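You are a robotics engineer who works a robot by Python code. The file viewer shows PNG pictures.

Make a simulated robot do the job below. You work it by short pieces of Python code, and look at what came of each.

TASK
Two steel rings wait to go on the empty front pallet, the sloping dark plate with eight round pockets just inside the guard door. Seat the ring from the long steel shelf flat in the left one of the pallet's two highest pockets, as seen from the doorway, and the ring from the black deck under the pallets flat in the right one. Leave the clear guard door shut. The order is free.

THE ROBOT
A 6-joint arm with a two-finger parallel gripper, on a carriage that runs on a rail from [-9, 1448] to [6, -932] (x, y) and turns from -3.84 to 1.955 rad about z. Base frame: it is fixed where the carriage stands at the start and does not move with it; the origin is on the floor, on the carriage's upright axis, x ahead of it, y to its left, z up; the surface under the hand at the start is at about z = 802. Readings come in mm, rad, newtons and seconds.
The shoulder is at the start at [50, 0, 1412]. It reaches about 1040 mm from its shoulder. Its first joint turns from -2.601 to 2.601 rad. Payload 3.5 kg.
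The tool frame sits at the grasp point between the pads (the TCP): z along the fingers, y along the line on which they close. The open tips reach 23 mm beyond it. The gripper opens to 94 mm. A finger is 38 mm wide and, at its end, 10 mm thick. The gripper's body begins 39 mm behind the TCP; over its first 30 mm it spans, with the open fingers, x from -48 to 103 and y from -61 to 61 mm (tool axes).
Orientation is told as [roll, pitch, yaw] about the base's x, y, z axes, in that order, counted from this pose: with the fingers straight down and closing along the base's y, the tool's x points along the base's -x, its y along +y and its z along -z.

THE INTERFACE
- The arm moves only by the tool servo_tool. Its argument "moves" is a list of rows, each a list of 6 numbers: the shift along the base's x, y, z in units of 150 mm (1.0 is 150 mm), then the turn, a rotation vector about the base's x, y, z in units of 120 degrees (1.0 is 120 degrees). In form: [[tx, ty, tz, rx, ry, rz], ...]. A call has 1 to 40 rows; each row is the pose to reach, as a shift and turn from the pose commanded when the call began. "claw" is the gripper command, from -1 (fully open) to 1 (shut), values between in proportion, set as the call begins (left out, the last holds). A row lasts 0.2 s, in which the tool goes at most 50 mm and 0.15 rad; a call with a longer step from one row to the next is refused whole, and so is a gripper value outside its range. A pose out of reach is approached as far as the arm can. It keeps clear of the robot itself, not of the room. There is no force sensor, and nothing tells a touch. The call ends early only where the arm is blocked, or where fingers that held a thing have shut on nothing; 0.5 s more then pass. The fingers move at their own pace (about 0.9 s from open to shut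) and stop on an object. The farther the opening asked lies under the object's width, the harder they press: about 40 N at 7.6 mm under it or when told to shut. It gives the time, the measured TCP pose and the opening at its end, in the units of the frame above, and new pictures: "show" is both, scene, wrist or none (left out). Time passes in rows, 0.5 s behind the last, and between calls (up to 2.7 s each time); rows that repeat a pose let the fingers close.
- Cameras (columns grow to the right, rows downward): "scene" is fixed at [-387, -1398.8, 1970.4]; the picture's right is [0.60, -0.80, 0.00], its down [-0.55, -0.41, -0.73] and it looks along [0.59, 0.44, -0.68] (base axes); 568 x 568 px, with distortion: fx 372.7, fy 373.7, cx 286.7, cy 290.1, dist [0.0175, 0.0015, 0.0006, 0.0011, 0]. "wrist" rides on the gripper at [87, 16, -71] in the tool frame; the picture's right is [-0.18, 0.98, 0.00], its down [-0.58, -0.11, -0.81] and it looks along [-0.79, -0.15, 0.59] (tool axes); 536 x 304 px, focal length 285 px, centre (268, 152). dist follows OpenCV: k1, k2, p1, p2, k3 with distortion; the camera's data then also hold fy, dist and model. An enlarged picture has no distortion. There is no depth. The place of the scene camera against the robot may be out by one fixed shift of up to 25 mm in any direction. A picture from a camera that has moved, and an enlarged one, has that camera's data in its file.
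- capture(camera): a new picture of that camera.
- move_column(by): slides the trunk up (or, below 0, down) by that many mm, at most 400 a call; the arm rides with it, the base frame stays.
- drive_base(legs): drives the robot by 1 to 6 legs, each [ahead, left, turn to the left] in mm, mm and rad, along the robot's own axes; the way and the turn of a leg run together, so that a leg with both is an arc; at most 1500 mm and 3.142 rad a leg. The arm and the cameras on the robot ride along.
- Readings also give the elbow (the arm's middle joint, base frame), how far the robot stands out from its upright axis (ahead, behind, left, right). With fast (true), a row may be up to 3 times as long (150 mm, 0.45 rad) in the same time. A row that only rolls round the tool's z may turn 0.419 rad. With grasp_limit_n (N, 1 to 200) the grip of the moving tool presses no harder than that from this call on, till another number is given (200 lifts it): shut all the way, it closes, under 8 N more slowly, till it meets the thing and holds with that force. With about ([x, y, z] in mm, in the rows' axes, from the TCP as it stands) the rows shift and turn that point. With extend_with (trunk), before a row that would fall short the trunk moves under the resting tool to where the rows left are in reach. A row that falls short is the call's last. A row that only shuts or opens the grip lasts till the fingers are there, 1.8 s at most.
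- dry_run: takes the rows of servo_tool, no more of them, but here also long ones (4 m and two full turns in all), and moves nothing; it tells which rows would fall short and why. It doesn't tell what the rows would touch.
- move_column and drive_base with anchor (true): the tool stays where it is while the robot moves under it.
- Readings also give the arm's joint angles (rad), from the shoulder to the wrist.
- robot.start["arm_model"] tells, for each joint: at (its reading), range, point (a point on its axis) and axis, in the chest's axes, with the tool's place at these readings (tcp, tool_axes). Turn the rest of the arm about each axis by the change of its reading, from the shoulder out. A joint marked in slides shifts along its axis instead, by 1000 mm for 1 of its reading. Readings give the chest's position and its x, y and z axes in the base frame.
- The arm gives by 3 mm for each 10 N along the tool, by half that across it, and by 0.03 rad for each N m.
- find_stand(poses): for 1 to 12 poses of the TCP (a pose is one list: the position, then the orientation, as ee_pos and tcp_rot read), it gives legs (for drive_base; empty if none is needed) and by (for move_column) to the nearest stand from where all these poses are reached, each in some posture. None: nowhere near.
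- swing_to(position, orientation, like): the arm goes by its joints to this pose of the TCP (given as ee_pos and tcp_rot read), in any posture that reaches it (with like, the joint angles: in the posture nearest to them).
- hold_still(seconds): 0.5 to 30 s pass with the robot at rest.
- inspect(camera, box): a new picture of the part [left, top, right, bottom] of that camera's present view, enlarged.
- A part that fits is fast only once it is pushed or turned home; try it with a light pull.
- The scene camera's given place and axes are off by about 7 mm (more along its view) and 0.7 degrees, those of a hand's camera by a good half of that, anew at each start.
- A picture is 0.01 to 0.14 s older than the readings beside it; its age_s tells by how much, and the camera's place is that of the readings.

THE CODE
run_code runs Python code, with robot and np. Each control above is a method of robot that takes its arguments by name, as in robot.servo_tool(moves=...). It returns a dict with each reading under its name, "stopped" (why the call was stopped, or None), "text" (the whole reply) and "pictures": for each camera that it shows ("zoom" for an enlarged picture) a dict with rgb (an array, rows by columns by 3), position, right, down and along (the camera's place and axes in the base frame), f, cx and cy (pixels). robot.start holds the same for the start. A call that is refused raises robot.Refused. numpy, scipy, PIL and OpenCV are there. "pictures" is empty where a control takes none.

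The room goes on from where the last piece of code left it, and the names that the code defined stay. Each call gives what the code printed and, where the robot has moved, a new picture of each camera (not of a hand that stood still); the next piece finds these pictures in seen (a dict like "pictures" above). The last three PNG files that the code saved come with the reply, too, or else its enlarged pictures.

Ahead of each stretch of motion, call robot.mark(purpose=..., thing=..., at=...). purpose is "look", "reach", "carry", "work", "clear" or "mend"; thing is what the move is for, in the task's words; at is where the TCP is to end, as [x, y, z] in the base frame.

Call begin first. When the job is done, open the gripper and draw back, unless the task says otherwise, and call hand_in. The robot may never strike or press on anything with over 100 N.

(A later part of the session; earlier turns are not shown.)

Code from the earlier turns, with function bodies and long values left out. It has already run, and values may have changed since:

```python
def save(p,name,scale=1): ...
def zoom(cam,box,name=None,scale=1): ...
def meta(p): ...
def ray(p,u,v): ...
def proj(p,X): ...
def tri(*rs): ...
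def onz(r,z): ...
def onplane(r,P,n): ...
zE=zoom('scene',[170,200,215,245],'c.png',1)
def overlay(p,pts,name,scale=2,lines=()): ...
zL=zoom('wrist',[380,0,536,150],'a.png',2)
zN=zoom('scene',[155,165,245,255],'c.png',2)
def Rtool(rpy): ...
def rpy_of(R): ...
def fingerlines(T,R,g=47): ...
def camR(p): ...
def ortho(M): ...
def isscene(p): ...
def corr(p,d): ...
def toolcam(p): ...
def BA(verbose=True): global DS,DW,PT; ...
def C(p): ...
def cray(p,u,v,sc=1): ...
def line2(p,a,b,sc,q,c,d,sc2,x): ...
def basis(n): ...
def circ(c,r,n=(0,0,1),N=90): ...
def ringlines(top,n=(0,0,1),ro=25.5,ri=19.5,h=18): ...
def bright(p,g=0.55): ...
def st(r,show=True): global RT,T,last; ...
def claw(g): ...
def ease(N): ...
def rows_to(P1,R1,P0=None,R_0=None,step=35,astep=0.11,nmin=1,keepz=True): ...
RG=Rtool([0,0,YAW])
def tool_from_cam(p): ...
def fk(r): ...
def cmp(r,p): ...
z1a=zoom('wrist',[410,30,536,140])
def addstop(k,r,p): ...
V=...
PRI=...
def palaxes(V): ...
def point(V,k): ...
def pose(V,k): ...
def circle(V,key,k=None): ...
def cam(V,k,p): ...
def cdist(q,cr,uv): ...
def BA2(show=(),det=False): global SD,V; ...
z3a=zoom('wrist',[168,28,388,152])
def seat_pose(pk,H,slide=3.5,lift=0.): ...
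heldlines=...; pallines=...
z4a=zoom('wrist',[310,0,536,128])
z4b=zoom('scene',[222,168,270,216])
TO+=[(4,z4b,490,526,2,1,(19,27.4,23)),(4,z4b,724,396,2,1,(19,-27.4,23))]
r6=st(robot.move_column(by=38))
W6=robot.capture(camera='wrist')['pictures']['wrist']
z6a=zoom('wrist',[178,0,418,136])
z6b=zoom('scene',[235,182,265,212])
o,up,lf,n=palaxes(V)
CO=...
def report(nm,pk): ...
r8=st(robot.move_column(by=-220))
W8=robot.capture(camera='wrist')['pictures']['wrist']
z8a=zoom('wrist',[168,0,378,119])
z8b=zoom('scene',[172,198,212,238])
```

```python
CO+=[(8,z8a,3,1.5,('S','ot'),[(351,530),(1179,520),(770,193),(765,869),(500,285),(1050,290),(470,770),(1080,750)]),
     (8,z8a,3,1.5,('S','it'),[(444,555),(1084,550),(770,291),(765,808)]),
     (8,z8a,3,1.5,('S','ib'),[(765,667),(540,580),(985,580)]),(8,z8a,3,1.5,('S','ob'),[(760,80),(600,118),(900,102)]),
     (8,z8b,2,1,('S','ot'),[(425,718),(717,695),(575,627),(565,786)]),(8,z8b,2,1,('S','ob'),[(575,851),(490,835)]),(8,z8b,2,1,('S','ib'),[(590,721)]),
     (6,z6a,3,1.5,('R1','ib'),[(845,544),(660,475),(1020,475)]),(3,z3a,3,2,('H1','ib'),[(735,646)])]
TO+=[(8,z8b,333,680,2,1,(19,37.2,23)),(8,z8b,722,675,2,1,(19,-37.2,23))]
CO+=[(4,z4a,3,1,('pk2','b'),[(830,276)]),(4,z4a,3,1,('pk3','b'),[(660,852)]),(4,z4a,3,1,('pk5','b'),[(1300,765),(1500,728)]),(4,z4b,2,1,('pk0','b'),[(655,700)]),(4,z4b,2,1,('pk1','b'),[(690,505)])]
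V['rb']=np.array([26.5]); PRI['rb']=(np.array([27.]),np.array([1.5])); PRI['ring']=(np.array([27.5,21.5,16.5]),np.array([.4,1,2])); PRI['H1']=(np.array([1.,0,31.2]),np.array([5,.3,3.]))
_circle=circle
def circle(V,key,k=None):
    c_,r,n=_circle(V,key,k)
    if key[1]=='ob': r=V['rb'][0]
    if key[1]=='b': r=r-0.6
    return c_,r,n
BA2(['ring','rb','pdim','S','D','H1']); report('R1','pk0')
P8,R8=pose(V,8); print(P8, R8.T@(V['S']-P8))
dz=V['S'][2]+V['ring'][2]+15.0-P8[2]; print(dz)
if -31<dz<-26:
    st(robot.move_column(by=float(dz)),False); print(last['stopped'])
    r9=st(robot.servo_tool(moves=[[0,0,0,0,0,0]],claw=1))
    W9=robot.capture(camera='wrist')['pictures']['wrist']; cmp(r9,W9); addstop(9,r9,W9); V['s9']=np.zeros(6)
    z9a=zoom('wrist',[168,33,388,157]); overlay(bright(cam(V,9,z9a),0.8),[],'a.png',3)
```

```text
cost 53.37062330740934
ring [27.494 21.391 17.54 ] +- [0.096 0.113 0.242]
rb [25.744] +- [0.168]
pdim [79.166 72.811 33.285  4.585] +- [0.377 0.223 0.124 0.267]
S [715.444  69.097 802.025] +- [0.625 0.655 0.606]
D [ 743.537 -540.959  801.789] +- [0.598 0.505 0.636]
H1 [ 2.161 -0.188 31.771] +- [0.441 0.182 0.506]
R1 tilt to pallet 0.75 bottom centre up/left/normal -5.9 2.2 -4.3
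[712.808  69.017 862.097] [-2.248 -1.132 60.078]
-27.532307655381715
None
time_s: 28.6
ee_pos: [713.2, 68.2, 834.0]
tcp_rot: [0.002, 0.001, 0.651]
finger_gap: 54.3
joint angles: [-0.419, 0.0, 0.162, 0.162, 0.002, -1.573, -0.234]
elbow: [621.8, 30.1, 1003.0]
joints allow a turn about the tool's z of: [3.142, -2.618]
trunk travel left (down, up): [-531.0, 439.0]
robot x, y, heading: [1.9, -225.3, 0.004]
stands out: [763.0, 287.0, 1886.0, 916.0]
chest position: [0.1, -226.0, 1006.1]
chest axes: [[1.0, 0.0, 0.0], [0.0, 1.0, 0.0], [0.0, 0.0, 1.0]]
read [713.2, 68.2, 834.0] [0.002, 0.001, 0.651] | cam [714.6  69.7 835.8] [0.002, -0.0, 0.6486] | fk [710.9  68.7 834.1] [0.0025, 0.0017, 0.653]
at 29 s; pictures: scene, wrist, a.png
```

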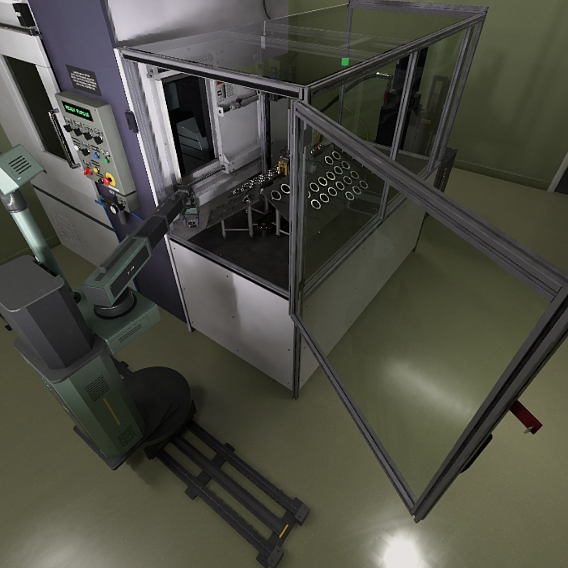

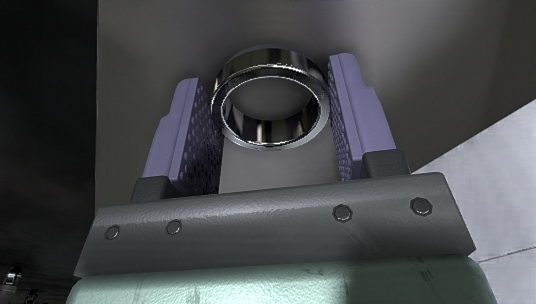

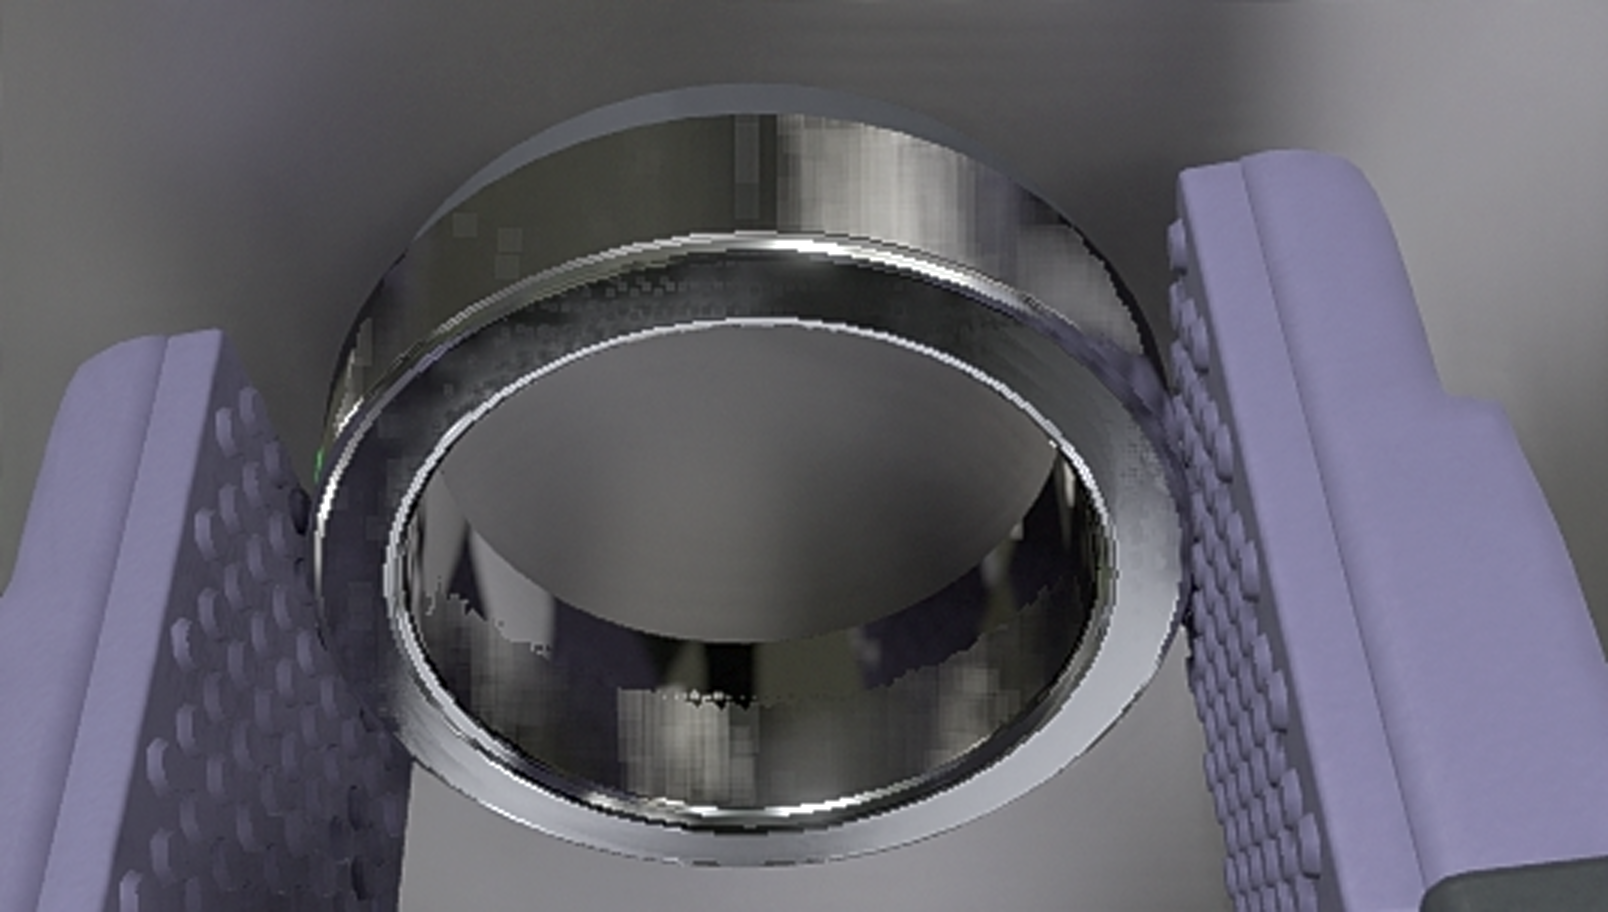

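```python
V['H2']=np.array([-2.,0,32.5]); PRI['H2']=(V['H2'].copy(),np.array([5,.5,.7]))
CO+=[(9,z9a,3,1.5,('H2','ot'),[(313,560),(1189,550),(770,231),(745,867),(480,808),(1020,798),(450,320)]),
     (9,z9a,3,1.5,('H2','it'),[(406,570),(1098,560),(760,325),(745,809)]),
     (9,z9a,3,1.5,('H2','ib'),[(745,643),(520,570),(980,568)]),(9,z9a,3,1.5,('H2','ob'),[(750,83),(560,128),(930,128)])]
BA2(['H2','ring','pdim','pal'])
Pf,Rf=seat_pose('pk1',V['H2'],slide=3.5); print(Pf,'chest',Pf[2]-172*Rf[2,2])
robot.mark(purpose='carry',thing='ring from the steel shelf, to the left one of the highest pockets',at=Pf.round().tolist())
st(robot.move_column(by=260),False); print(last['stopped'],last['finger_gap'],last['ee_pos'])
rows=rows_to(Pf,Rf,*pose(V,9),step=26,astep=0.06)
dr=robot.dry_run(moves=rows)['text']; print(dr)
if last['finger_gap']>50 and not last['stopped'] and 'every row' in dr:
    r10=st(robot.servo_tool(moves=rows))
    W10=robot.capture(camera='wrist')['pictures']['wrist']; cmp(r10,W10); addstop(10,r10,W10); V['s10']=np.zeros(6)
    z10a=zoom('wrist',[190,0,470,159]); overlay(bright(cam(V,10,z10a),0.6),[],'a.png',3,pallines()+heldlines('H2',10))
    z10b=zoom('scene',[230,168,266,204]); overlay(bright(cam(V,10,z10b),0.6),[],'b.png',2,heldlines('H2',10)[:1]+fingerlines(*pose(V,10),27.4))
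```

```text
cost 58.585732894197406
H2 [-2.523 -0.154 32.618] +- [0.442 0.21  0.467]
ring [27.492 21.414 17.561] +- [0.094 0.103 0.211]
pdim [79.147 72.811 33.282  4.591] +- [0.376 0.223 0.124 0.267]
pal [ 831.141 -274.324 1048.538   -0.917    0.522] +- [0.526 0.436 0.443 0.003 0.003]
[ 850.14  -238.193 1071.015] chest 1220.1332476113917
None 54.3 [712.6, 69.9, 1095.1]
every row is in reach
time_s: 33.7
ee_pos: [786.3, -89.4, 1101.6]
tcp_rot: [-0.272, 0.002, 0.654]
finger_gap: 54.3
joint angles: [-0.239, 0.0, 0.164, 0.164, -0.251, -1.464, -0.4]
elbow: [662.2, -79.7, 1266.5]
out of reach, approached as far as the arm can: row 7 (row 7: the arm can't take that pose from this posture; short by 11.0 mm and 0.017 rad)
joints allow a turn about the tool's z of: [3.316, -2.618]
trunk travel left (down, up): [-791.0, 179.0]
robot x, y, heading: [1.9, -225.3, 0.004]
stands out: [829.0, 287.0, 1886.0, 916.0]
chest position: [1.6, -226.0, 1267.3]
chest axes: [[1.0, 0.0001, 0.0001], [-0.0001, 1.0, -0.0002], [-0.0001, 0.0002, 1.0]]
read [786.3, -89.4, 1101.6] [-0.272, 0.002, 0.654] | cam [ 786.4  -89.  1102.2] [-0.2715, 0.0015, 0.6488] | fk [ 786.7  -90.6 1101.7] [-0.2725, 0.0017, 0.6524]
at 34 s; pictures: scene, wrist, a.png, b.png
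```

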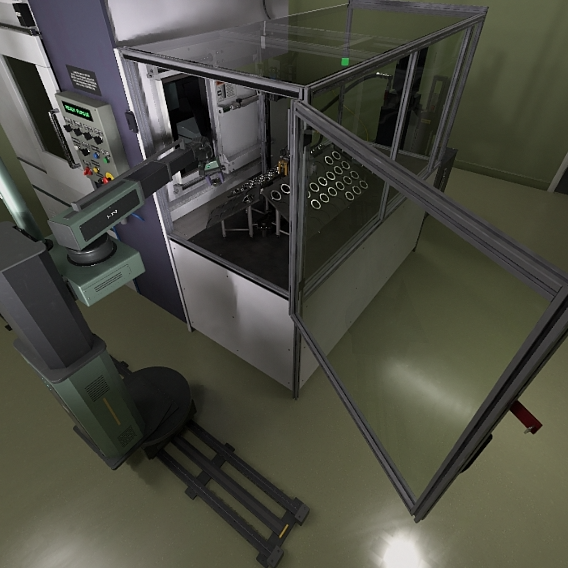

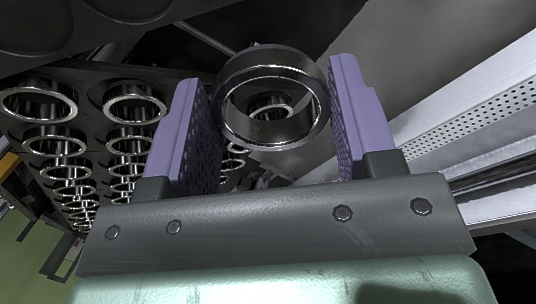

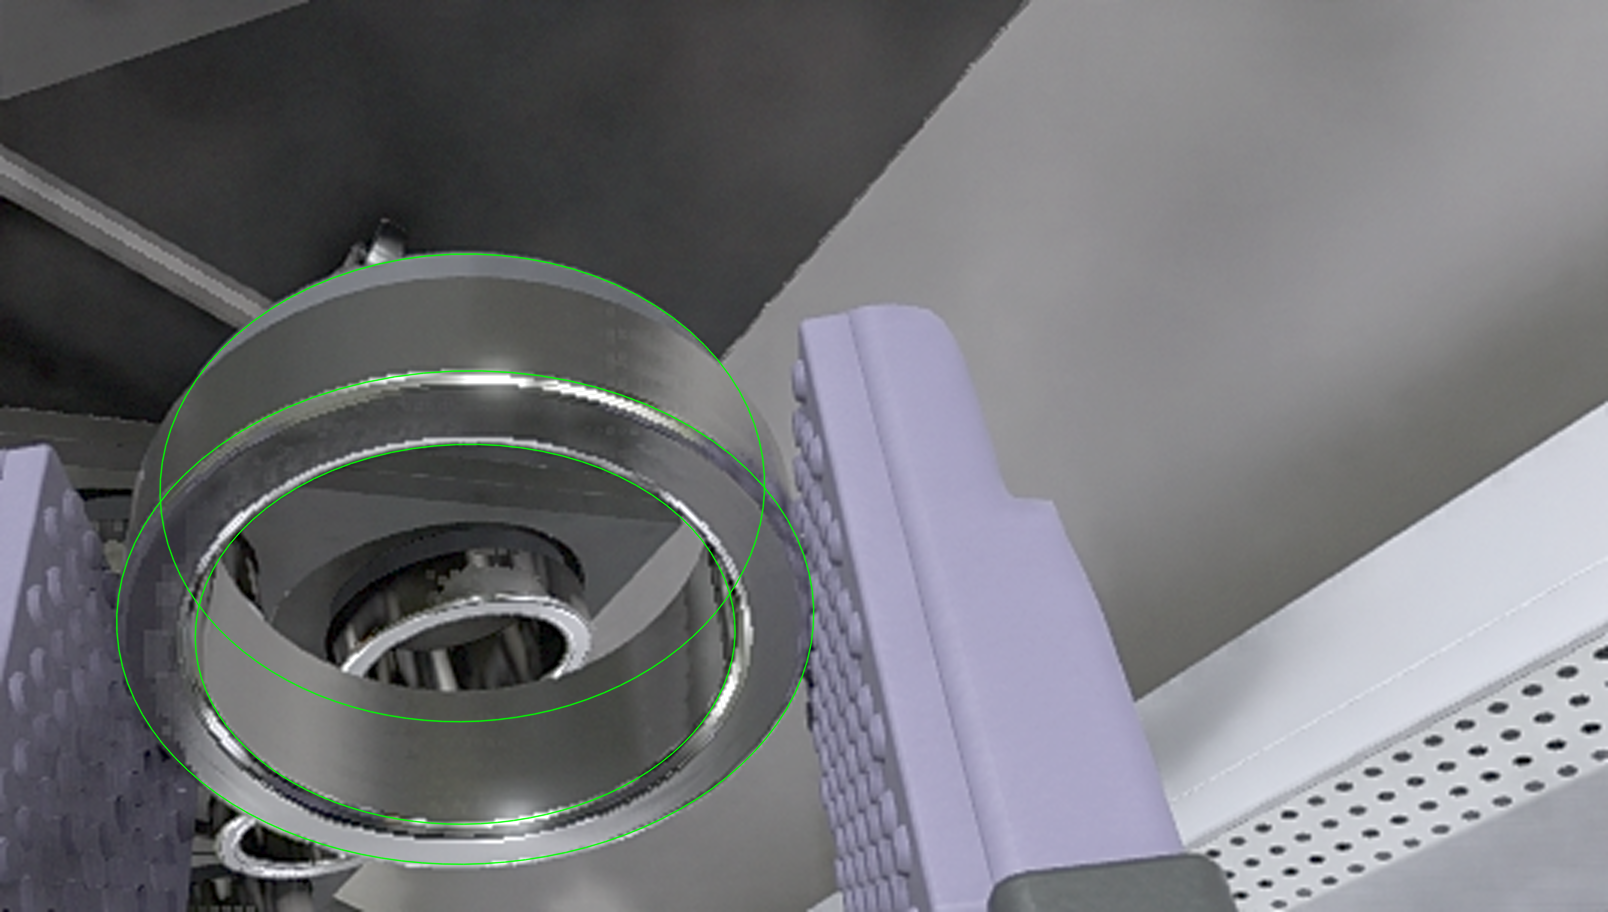

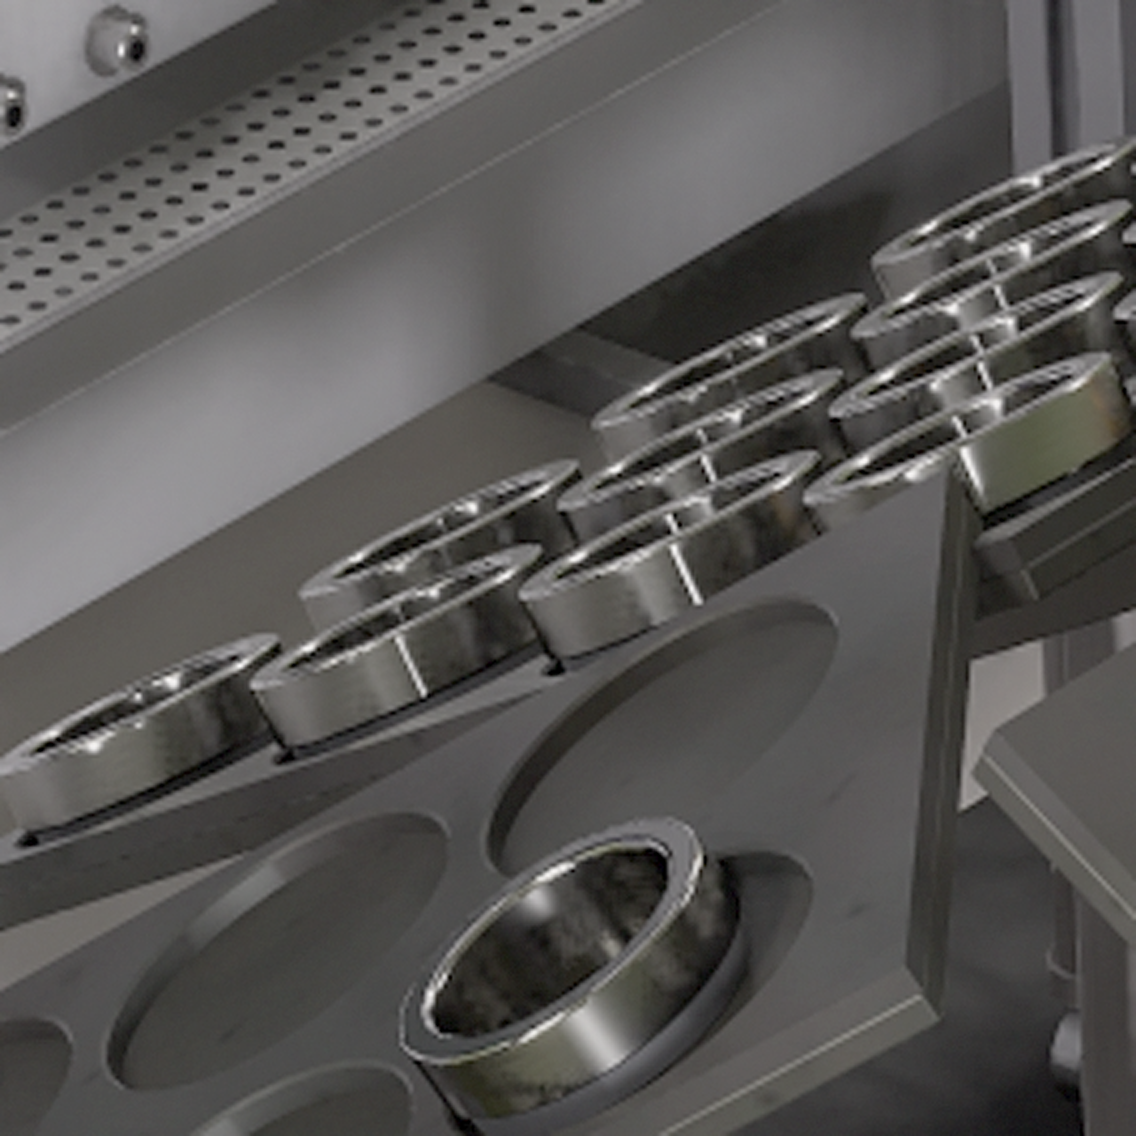

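```python
print('row 7 aim',pose(V,9)[0]+[0,0,260]+150*np.array(rows[6][:3]), len(rows))
rows=rows_to(Pf,Rf,*pose(V,10),step=22,astep=0.05)
dr=robot.dry_run(moves=rows)['text']; print(dr)
if 'every row' in dr:
    r11=st(robot.servo_tool(moves=rows))
    W11=robot.capture(camera='wrist')['pictures']['wrist']; cmp(r11,W11); addstop(11,r11,W11); V['s11']=np.zeros(6)
    z11a=zoom('wrist',[190,0,470,159]); overlay(bright(cam(V,11,z11a),0.6),[],'a.png',3,pallines()+heldlines('H2',11))
    z11b=zoom('scene',[230,168,266,204]); overlay(bright(cam(V,11,z11b),0.6),[],'b.png',2,heldlines('H2',11)[:1]+fingerlines(*pose(V,11),27.4))
```

```text
row 7 aim [ 788.29   -99.399 1101.427] 13
would fall short: row 5, 6, 7, 8 (row 5: the arm can't take that pose from this posture; short by 23.0 mm and 0.035 rad; no clear posture reaches the last pose from here; with extend_with the robot looks for a place from which the rows are in reach)
at 34 s; pictures: scene, wrist
```

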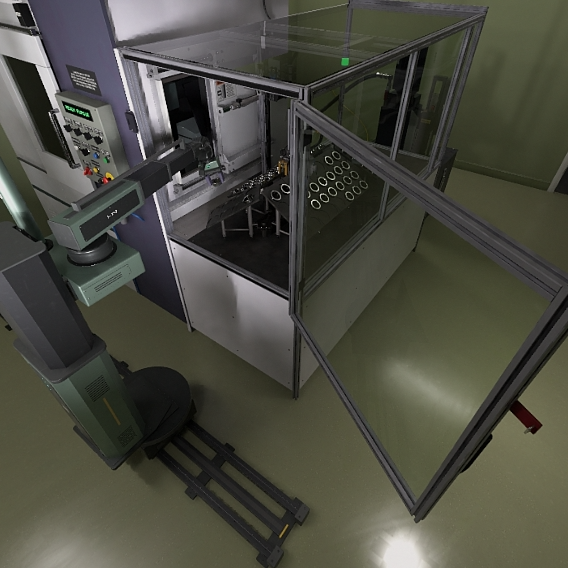

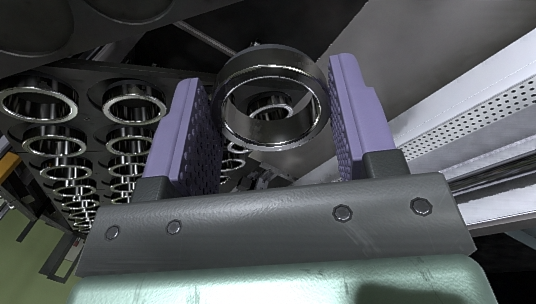

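```python
import re,time
def short_rows(rows):
    t=robot.dry_run(moves=rows)['text']
    if 'every row' in t: return []
    m=re.search(r'fall short: rows? ([\d, ]+)',t); return [int(x)-1 for x in m.group(1).replace(',',' ').split()]
def zwin(row,zs):
    ok=[]
    for z in zs:
        r=list(row); r[2]+=z/150
        if not short_rows([r]): ok.append(round(float(z),2))
    return ok
t0=time.time()
print(zwin([0]*6,np.arange(-2,2.01,0.25)),time.time()-t0)
print(zwin(rows[3],np.arange(-2,3.01,0.25)))
print(zwin(rows[-1],np.arange(-2,3.01,0.25)),time.time()-t0)
print(robot.dry_run(moves=[[0,0,0.02,0,0,0]]))
```

```text
[-2.0, -1.75, -1.5, -1.25, -1.0, -0.75, -0.5, -0.25, 0.0, 0.25, 0.5, 0.75, 1.0, 1.25, 1.5, 1.75, 2.0] 1.4328639507293701
[-1.75, -1.5, -1.25, -1.0, -0.75, -0.5, -0.25, 0.0, 0.25, 0.5, 0.75, 1.0, 1.25, 1.5, 1.75, 2.0, 2.25, 2.5, 2.75, 3.0]
[-0.25, 0.0, 0.25, 0.5, 0.75, 1.0, 1.25, 1.5, 1.75, 2.0, 2.25, 2.5, 2.75, 3.0] 6.372742414474487
{'stopped': None, 'text': 'every row is in reach', 'every row is in reach': '', 'pictures': {}}
at 34 s; pictures: scene, wrist
```

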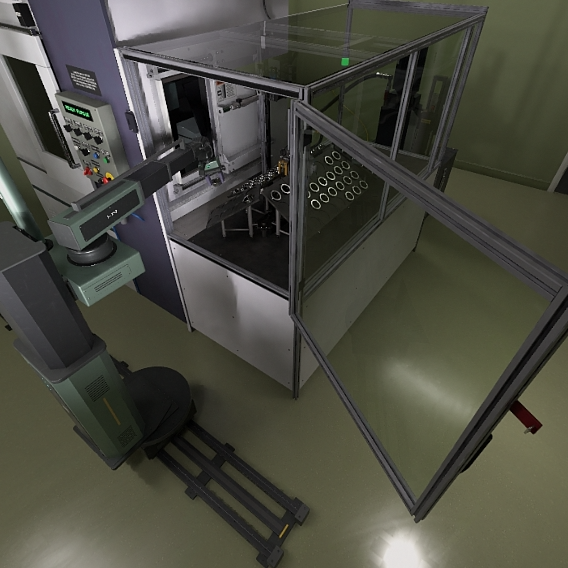

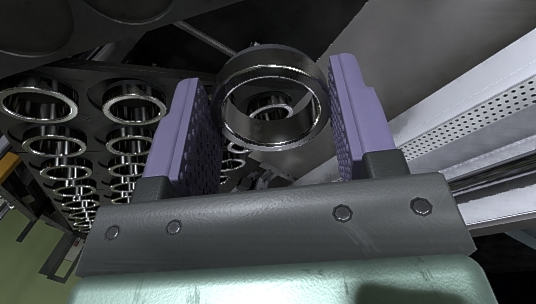

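```python
def rng(l): return (min(l),max(l),len(l)) if l else None
for rw in ([0]*6,[0.01,-0.02,0,0,0,0],rows[0],rows[3],rows[-1]): print(rng(zwin(rw,np.arange(-8,12.01,0.5))))
for z in np.arange(0,5.1,0.5):
    rr=np.array(rows); rr[:,2]+=z/150; print(z,short_rows(rr.tolist()))
```

```text
(-2.0, 3.5, 12)
(-1.5, 3.0, 10)
(-2.0, 3.0, 11)
(-1.5, 3.0, 10)
(0.0, 3.5, 8)
0.0 [4, 5, 6, 7]
0.5 [4, 5, 6, 7]
1.0 [4, 5, 6]
1.5 []
2.0 []
2.5 []
3.0 []
3.5 [0, 1]
4.0 [0, 1]
4.5 [0, 1]
5.0 [0, 1]
at 34 s; pictures: scene, wrist
```

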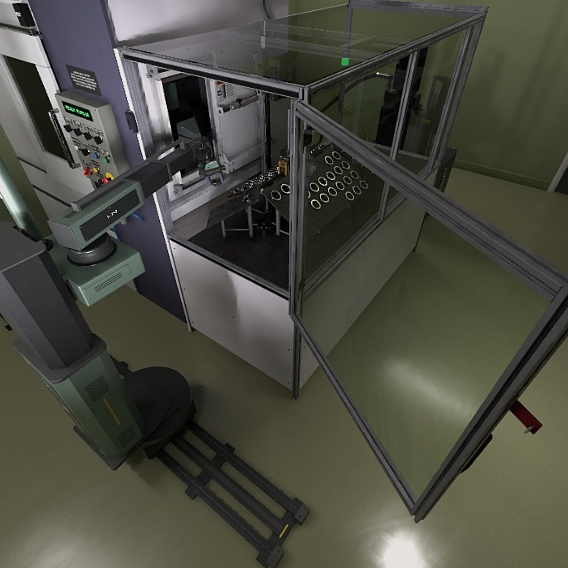

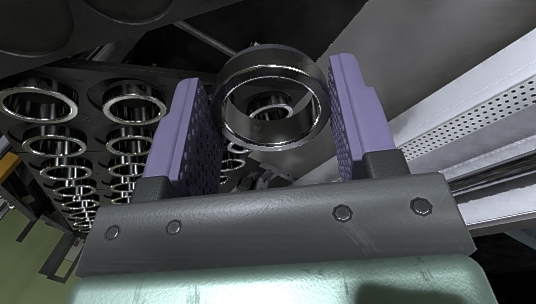

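```python
for z in (-5,-15,5,15): print(z,robot.dry_run(moves=[[0,0,z/150,0,0,0]])['text'][:130])
P10,R10=pose(V,10); Sh=np.array([51,-226.5]); Wr=(P10-172*R10[:,2])[:2]
def reach_edge(d,z=0.7):
    d=np.array(d,float); lo,hi=0,1200
    for _ in range(11):
        m=(lo+hi)/2
        if short_rows([[d[0]*m/150,d[1]*m/150,z/150,0,0,0]]): hi=m
        else: lo=m
    return lo,np.linalg.norm(Wr+d*lo-Sh)
for d in ([1,0],[0,1],[0,-1]): print(d,reach_edge(d))
```

```text
-5 would fall short: row 1 (row 1: the arm can't take that pose from this posture; short by 6.0 mm and 0.0 rad; no clear posture reac
-15 would fall short: row 1 (row 1: the arm can't take that pose from this posture; short by 15.0 mm and 0.0 rad; no clear posture rea
5 would fall short: row 1 (row 1: the arm can't take that pose from this posture; short by 4.0 mm and 0.0 rad; no clear posture reac
15 would fall short: row 1 (row 1: the arm can't take that pose from this posture; short by 14.0 mm and 0.0 rad; no clear posture rea
[1, 0] (151.7578125, np.float64(876.8085367392173))
[0, 1] (199.8046875, np.float64(800.2666958755568))
[0, -1] (199.8046875, np.float64(708.09237022429))
at 34 s; pictures: scene, wrist
```

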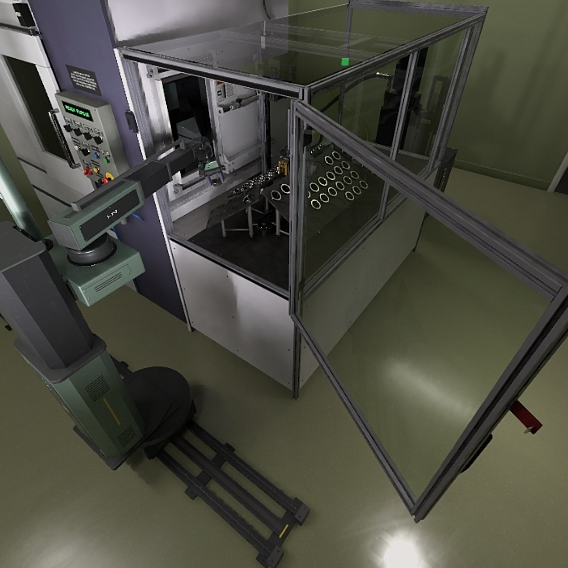

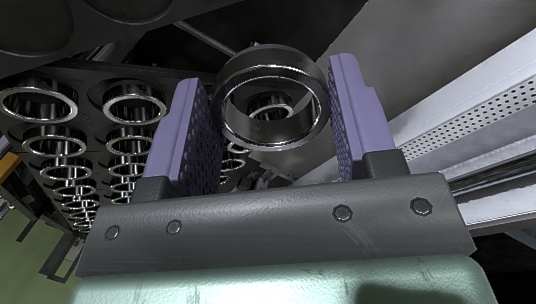

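```python
for z in np.arange(-4,8.1,0.5):
    print(z,short_rows([[0,-25*i/150,z/150,0,0,0] for i in range(1,13)]),short_rows([[-15*i/150,0,z/150,0,0,0] for i in range(1,13)]),short_rows([[0,-400/150,z/150,0,0,0]]))
for z in (6,8,12,20):
    rr=np.array(rows); rr[:,2]+=z/150; print(z,short_rows(rr.tolist()))
for sl in (-3,-2,-1,-.5,.5,1,2,3): print(sl,short_rows([[0,-25*i/150,(0.7+sl*i)/150,0,0,0] for i in range(1,13)]))
```

```text
-4.0 [0, 1, 2, 3, 4, 5, 6, 7, 8, 9, 10, 11] [0, 1, 2, 3, 4, 5, 6, 7, 8, 9, 10, 11] [0]
-3.5 [0, 1, 2, 3, 4, 5, 6, 7, 8, 9, 10, 11] [0, 1, 2, 3, 4, 5, 6, 7, 8, 9, 10, 11] [0]
-3.0 [0, 1, 2, 3, 4, 5, 6, 7, 8, 9, 10, 11] [0, 1, 2, 3, 4, 5, 6, 7, 8, 9, 10, 11] [0]
-2.5 [0, 1, 2, 3, 4, 5, 6, 7, 8, 9, 10, 11] [0, 1, 2, 3, 4, 5, 6, 7, 8, 9, 10, 11] [0]
-2.0 [1, 2, 3, 4, 5, 6, 7, 8, 9, 10, 11] [1, 2, 3, 4, 5, 6, 7, 8, 9, 10, 11] [0]
-1.5 [2, 3, 4, 5, 6, 7, 8, 9, 10, 11] [2, 3, 4, 5, 6, 7, 8, 9, 10, 11] [0]
-1.0 [2, 3, 4, 5, 6, 7, 8, 9, 10, 11] [2, 3, 4, 5, 6, 7, 8, 9, 10, 11] [0]
-0.5 [2, 3, 4, 5, 6, 7, 8, 9, 10, 11] [2, 3, 4, 5, 6, 7, 8, 9, 10, 11] [0]
0.0 [4, 5, 6, 7, 8, 9, 10, 11] [4, 5, 6, 7, 8, 9, 10, 11] [0]
0.5 [4, 5, 6, 7, 8, 9, 10] [4, 5, 6, 8, 9, 10] [0]
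1.0 [4, 5, 6, 8] [] [0]
1.5 [] [] [0]
2.0 [] [] [0]
2.5 [] [] [0]
3.0 [0] [] []
3.5 [0, 1] [0] []
4.0 [0, 1] [0, 1] []
4.5 [0, 1] [0, 1] []
5.0 [0, 1, 2] [0, 1, 2, 3] []
5.5 [0, 1, 2, 3] [0, 1, 2, 3] []
6.0 [0, 1, 2, 3, 7, 11] [0, 1, 2, 3, 7, 10, 11] []
6.5 [0, 1, 2, 3, 7, 9, 10, 11] [0, 1, 2, 3, 6, 7, 8, 9, 10, 11] []
7.0 [0, 1, 2, 3, 5, 6, 7, 8, 9, 10, 11] [0, 1, 2, 3, 4, 5, 6, 7, 8, 9, 10, 11] [0]
7.5 [0, 1, 2, 3, 4, 5, 6, 7, 8, 9, 10, 11] [0, 1, 2, 3, 4, 5, 6, 7, 8, 9, 10, 11] [0]
8.0 [0, 1, 2, 3, 4, 5, 6, 7, 8, 9, 10, 11] [0, 1, 2, 3, 4, 5, 6, 7, 8, 9, 10, 11] [0]
6 [0, 1, 2, 3]
8 [0, 1, 2, 3, 4, 5, 6, 7]
12 [0, 1, 2, 3, 4, 5, 6, 7]
20 [0, 1, 2, 3, 4, 5, 6, 7]
-3 [0, 1, 2, 3, 4, 5, 6, 7, 8, 9, 10, 11]
-2 [1, 2, 3, 4, 5, 6, 7, 8, 9, 10, 11]
-1 [2, 3, 4, 5, 6, 7, 8, 9, 10, 11]
-0.5 [2, 3, 4, 5, 6, 7, 8, 9, 10, 11]
0.5 [10, 11]
1 [5, 6, 7, 8, 9, 10, 11]
2 [1, 2, 3, 4, 5, 6, 7, 8, 9, 10, 11]
3 [0, 1, 2, 3, 4, 5, 6, 7, 8, 9, 10, 11]
at 34 s; pictures: scene, wrist
```

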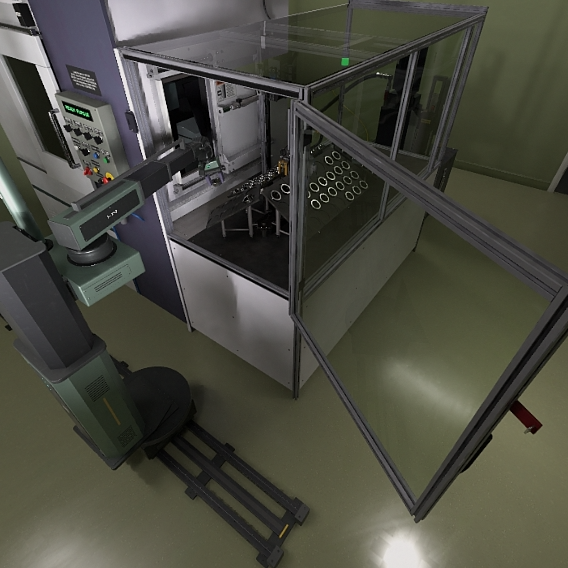

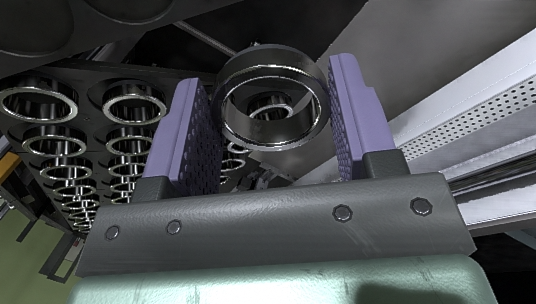

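```python
def fitz(rows,verbose=True):
    w=zwin([0]*6,np.arange(-6,6.01,0.5)); z0=(min(w)+max(w))/2
    def mk(zf):
        rr=np.array(rows,float); i=np.arange(1,len(rr)+1); rr[:,2]+=(z0+np.clip(zf-z0,-0.7*i,0.7*i))/150; return rr.tolist()
    ok=[zf for zf in np.arange(-8,8.01,0.5) if not short_rows(mk(zf))]
    if verbose: print('z0',z0,'zf',rng(ok))
    return mk((min(ok)+max(ok))/2) if ok else None
rr=fitz(rows)
if rr:
    r11=st(robot.servo_tool(moves=rr))
    W11=robot.capture(camera='wrist')['pictures']['wrist']; cmp(r11,W11); addstop(11,r11,W11); V['s11']=np.zeros(6)
    z11a=zoom('wrist',[190,0,470,159]); overlay(bright(cam(V,11,z11a),0.6),[],'a.png',3,pallines()+heldlines('H2',11))
    z11b=zoom('scene',[230,168,266,204]); overlay(bright(cam(V,11,z11b),0.6),[],'b.png',2,heldlines('H2',11)[:1]+fingerlines(*pose(V,11),27.4))
```

```text
z0 0.75 zf (np.float64(1.5), np.float64(5.5), 9)
time_s: 35.8
ee_pos: [846.9, -239.3, 1117.5]
tcp_rot: [-0.522, 0.001, 0.657]
finger_gap: 54.3
joint angles: [-0.073, 0.0, 0.173, 0.173, -0.449, -1.293, -0.518]
elbow: [693.3, -177.8, 1264.6]
joints allow a turn about the tool's z of: [3.491, -2.443]
trunk travel left (down, up): [-791.0, 179.0]
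robot x, y, heading: [1.9, -225.3, 0.004]
stands out: [888.0, 287.0, 1886.0, 916.0]
chest position: [1.8, -226.2, 1267.1]
chest axes: [[1.0, 0.0, -0.0001], [0.0, 1.0, 0.0], [0.0001, 0.0, 1.0]]
read [846.9, -239.3, 1117.5] [-0.522, 0.001, 0.657] | cam [ 847.6 -238.9 1117.7] [-0.5219, -0.002, 0.6555] | fk [ 848. -240. 1118.] [-0.5229, 0.0004, 0.6547]
at 36 s; pictures: scene, wrist, a.png, b.png
```

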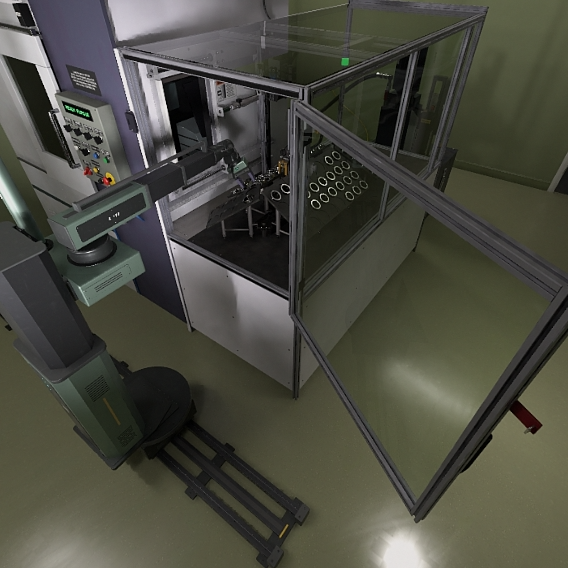

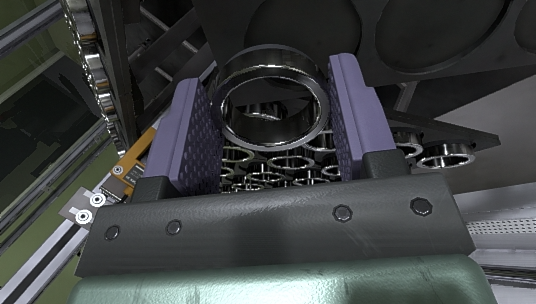

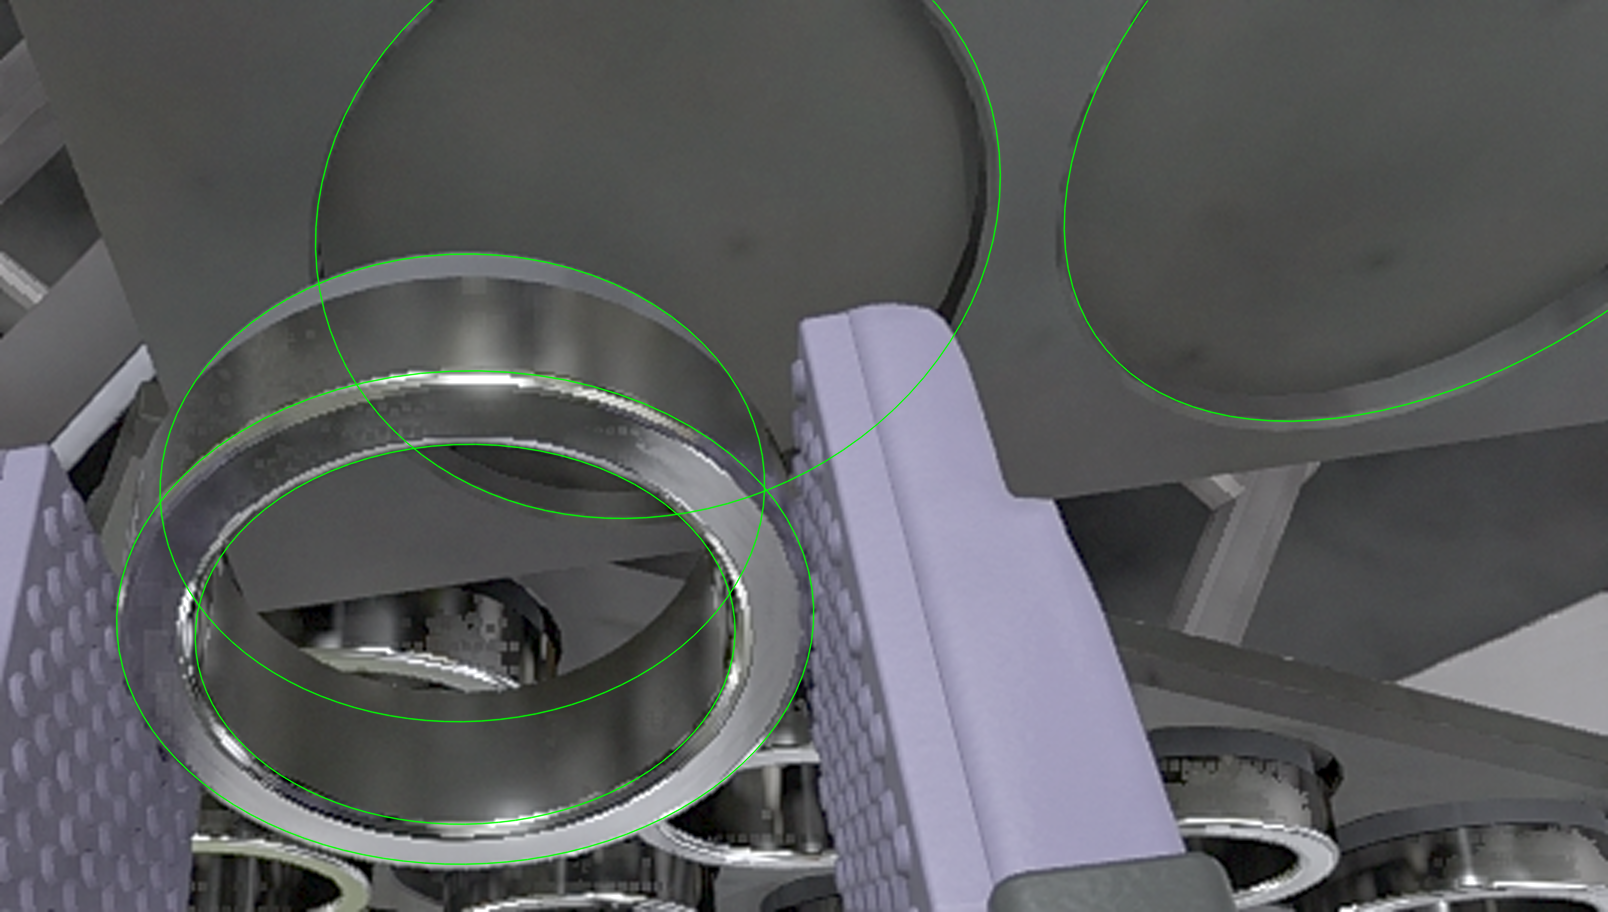

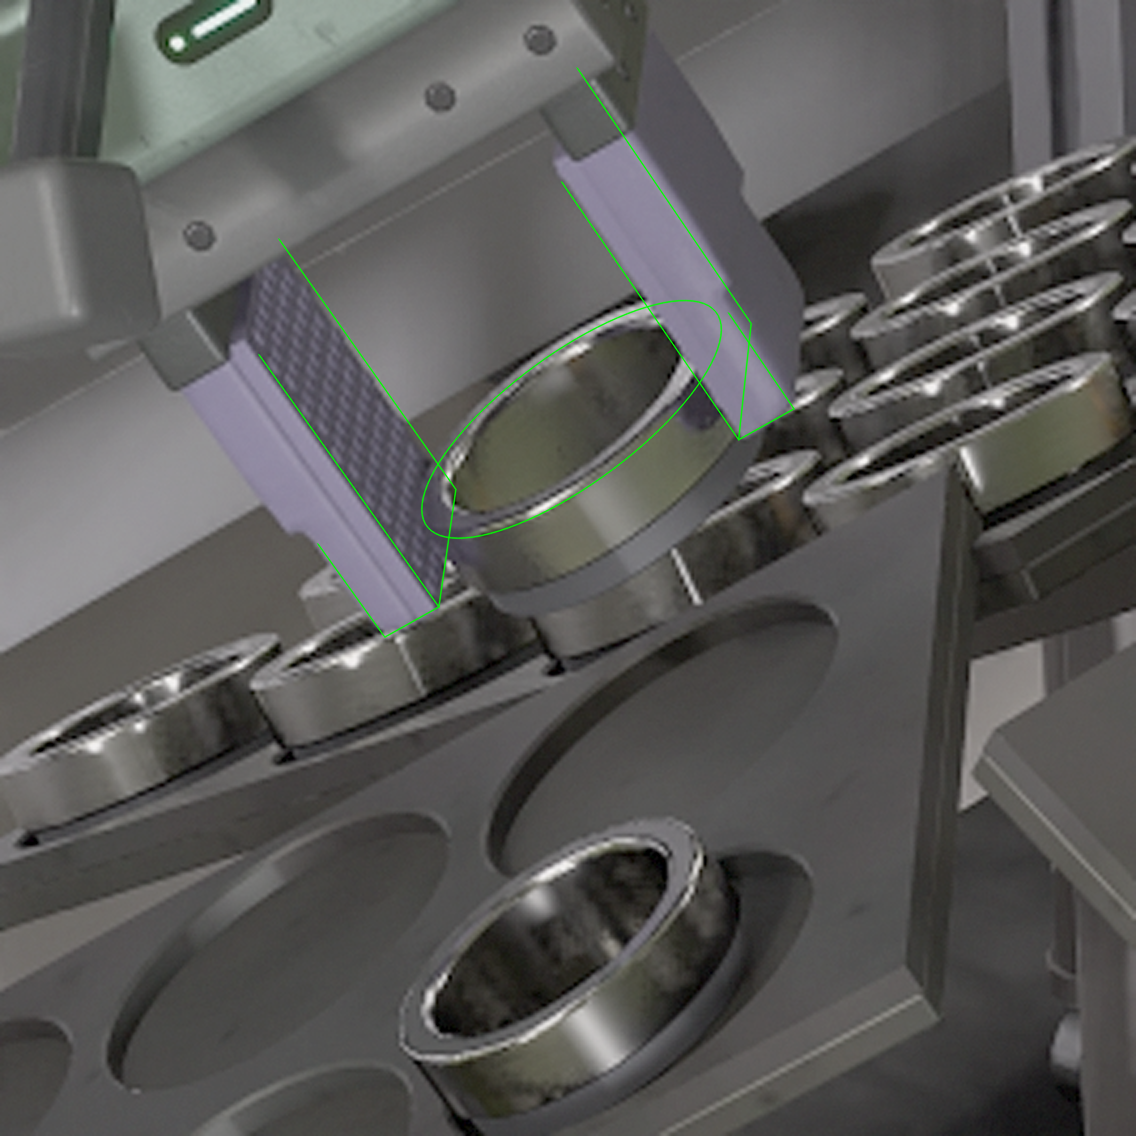

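```python
CO+=[(11,z11a,3,1,('pk1','t'),[(309,230),(425,3),(997,170),(928,3),(610,524),(470,487)]),(11,z11a,3,1,('pk3','t'),[(1056,230),(1290,430),(1140,3),(1600,322)])]
TO+=[(11,z11b,438,607,2,1,(19,27.5,23)),(11,z11b,738,439,2,1,(19,-27.5,23))]
BA2(['H2','s11','pdim','pal'])
P11,R11=pose(V,11); o,up,lf,n=palaxes(V)
b=P11+R11@V['H2']; fl=point(V,'pk1')-4.2*n; dz=-((b-fl)@n)/n[2]; b2=b+[0,0,dz]-fl
print(P11,'dz',dz,'lands up,left',b2@up,b2@lf,np.linalg.norm(b2),'tilt err',np.degrees(np.arccos(-R11[:,2]@n))); report('R1','pk0')
if np.linalg.norm(b2)<5.6 and -50<dz<-44:
    r12=st(robot.move_column(by=float(dz)))
    W12=robot.capture(camera='wrist')['pictures']['wrist']; cmp(r12,W12); addstop(12,r12,W12); V['s12']=np.zeros(6)
    z12a=zoom('wrist',[148,16,388,152]); overlay(bright(cam(V,12,z12a),0.6),[],'a.png',3,heldlines('H2',12)[:1]+[circ(*circle(V,('pk1','t')))])
    z12b=zoom('scene',[235,180,265,210]); overlay(bright(cam(V,12,z12b),0.6),[],'b.png',2)
```

```text
cost 63.32288695538111
H2 [-2.508 -0.116 32.634] +- [0.44  0.209 0.466]
s11 [-0.162  0.119 -0.164 -0.     0.     0.   ] +- [0.395 0.376 0.32  0.001 0.001 0.001]
pdim [79.285 72.891 33.409  4.704] +- [0.336 0.207 0.11  0.262]
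pal [ 831.215 -274.425 1048.64    -0.918    0.521] +- [0.459 0.365 0.389 0.003 0.003]
[ 847.242 -239.167 1117.637] dz -46.71322763337395 lands up,left -4.6125057711649236 -2.9464900710976667 5.4733000308869295 tilt err 0.10102135303694049
R1 tilt to pallet 0.77 bottom centre up/left/normal -5.9 2.0 -4.4
time_s: 36.9
ee_pos: [847.4, -241.2, 1072.1]
tcp_rot: [-0.523, 0.001, 0.656]
finger_gap: 54.3
joint angles: [-0.073, 0.0, 0.173, 0.173, -0.449, -1.292, -0.518]
elbow: [694.8, -180.0, 1219.0]
trunk travel left (down, up): [-744.0, 226.0]
robot x, y, heading: [1.9, -225.3, 0.004]
stands out: [888.0, 287.0, 1886.0, 916.0]
chest position: [2.1, -225.9, 1220.1]
chest axes: [[1.0, 0.0, -0.0001], [0.0, 1.0, 0.0], [0.0001, 0.0, 1.0]]
read [847.4, -241.2, 1072.1] [-0.523, 0.001, 0.656] | cam [ 847.3 -238.2 1072.2] [-0.5226, -0.0028, 0.6536] | fk [ 848.4 -239.6 1071. ] [-0.5234, -0.0004, 0.6552]
at 37 s; pictures: scene, wrist, a.png, b.png
```

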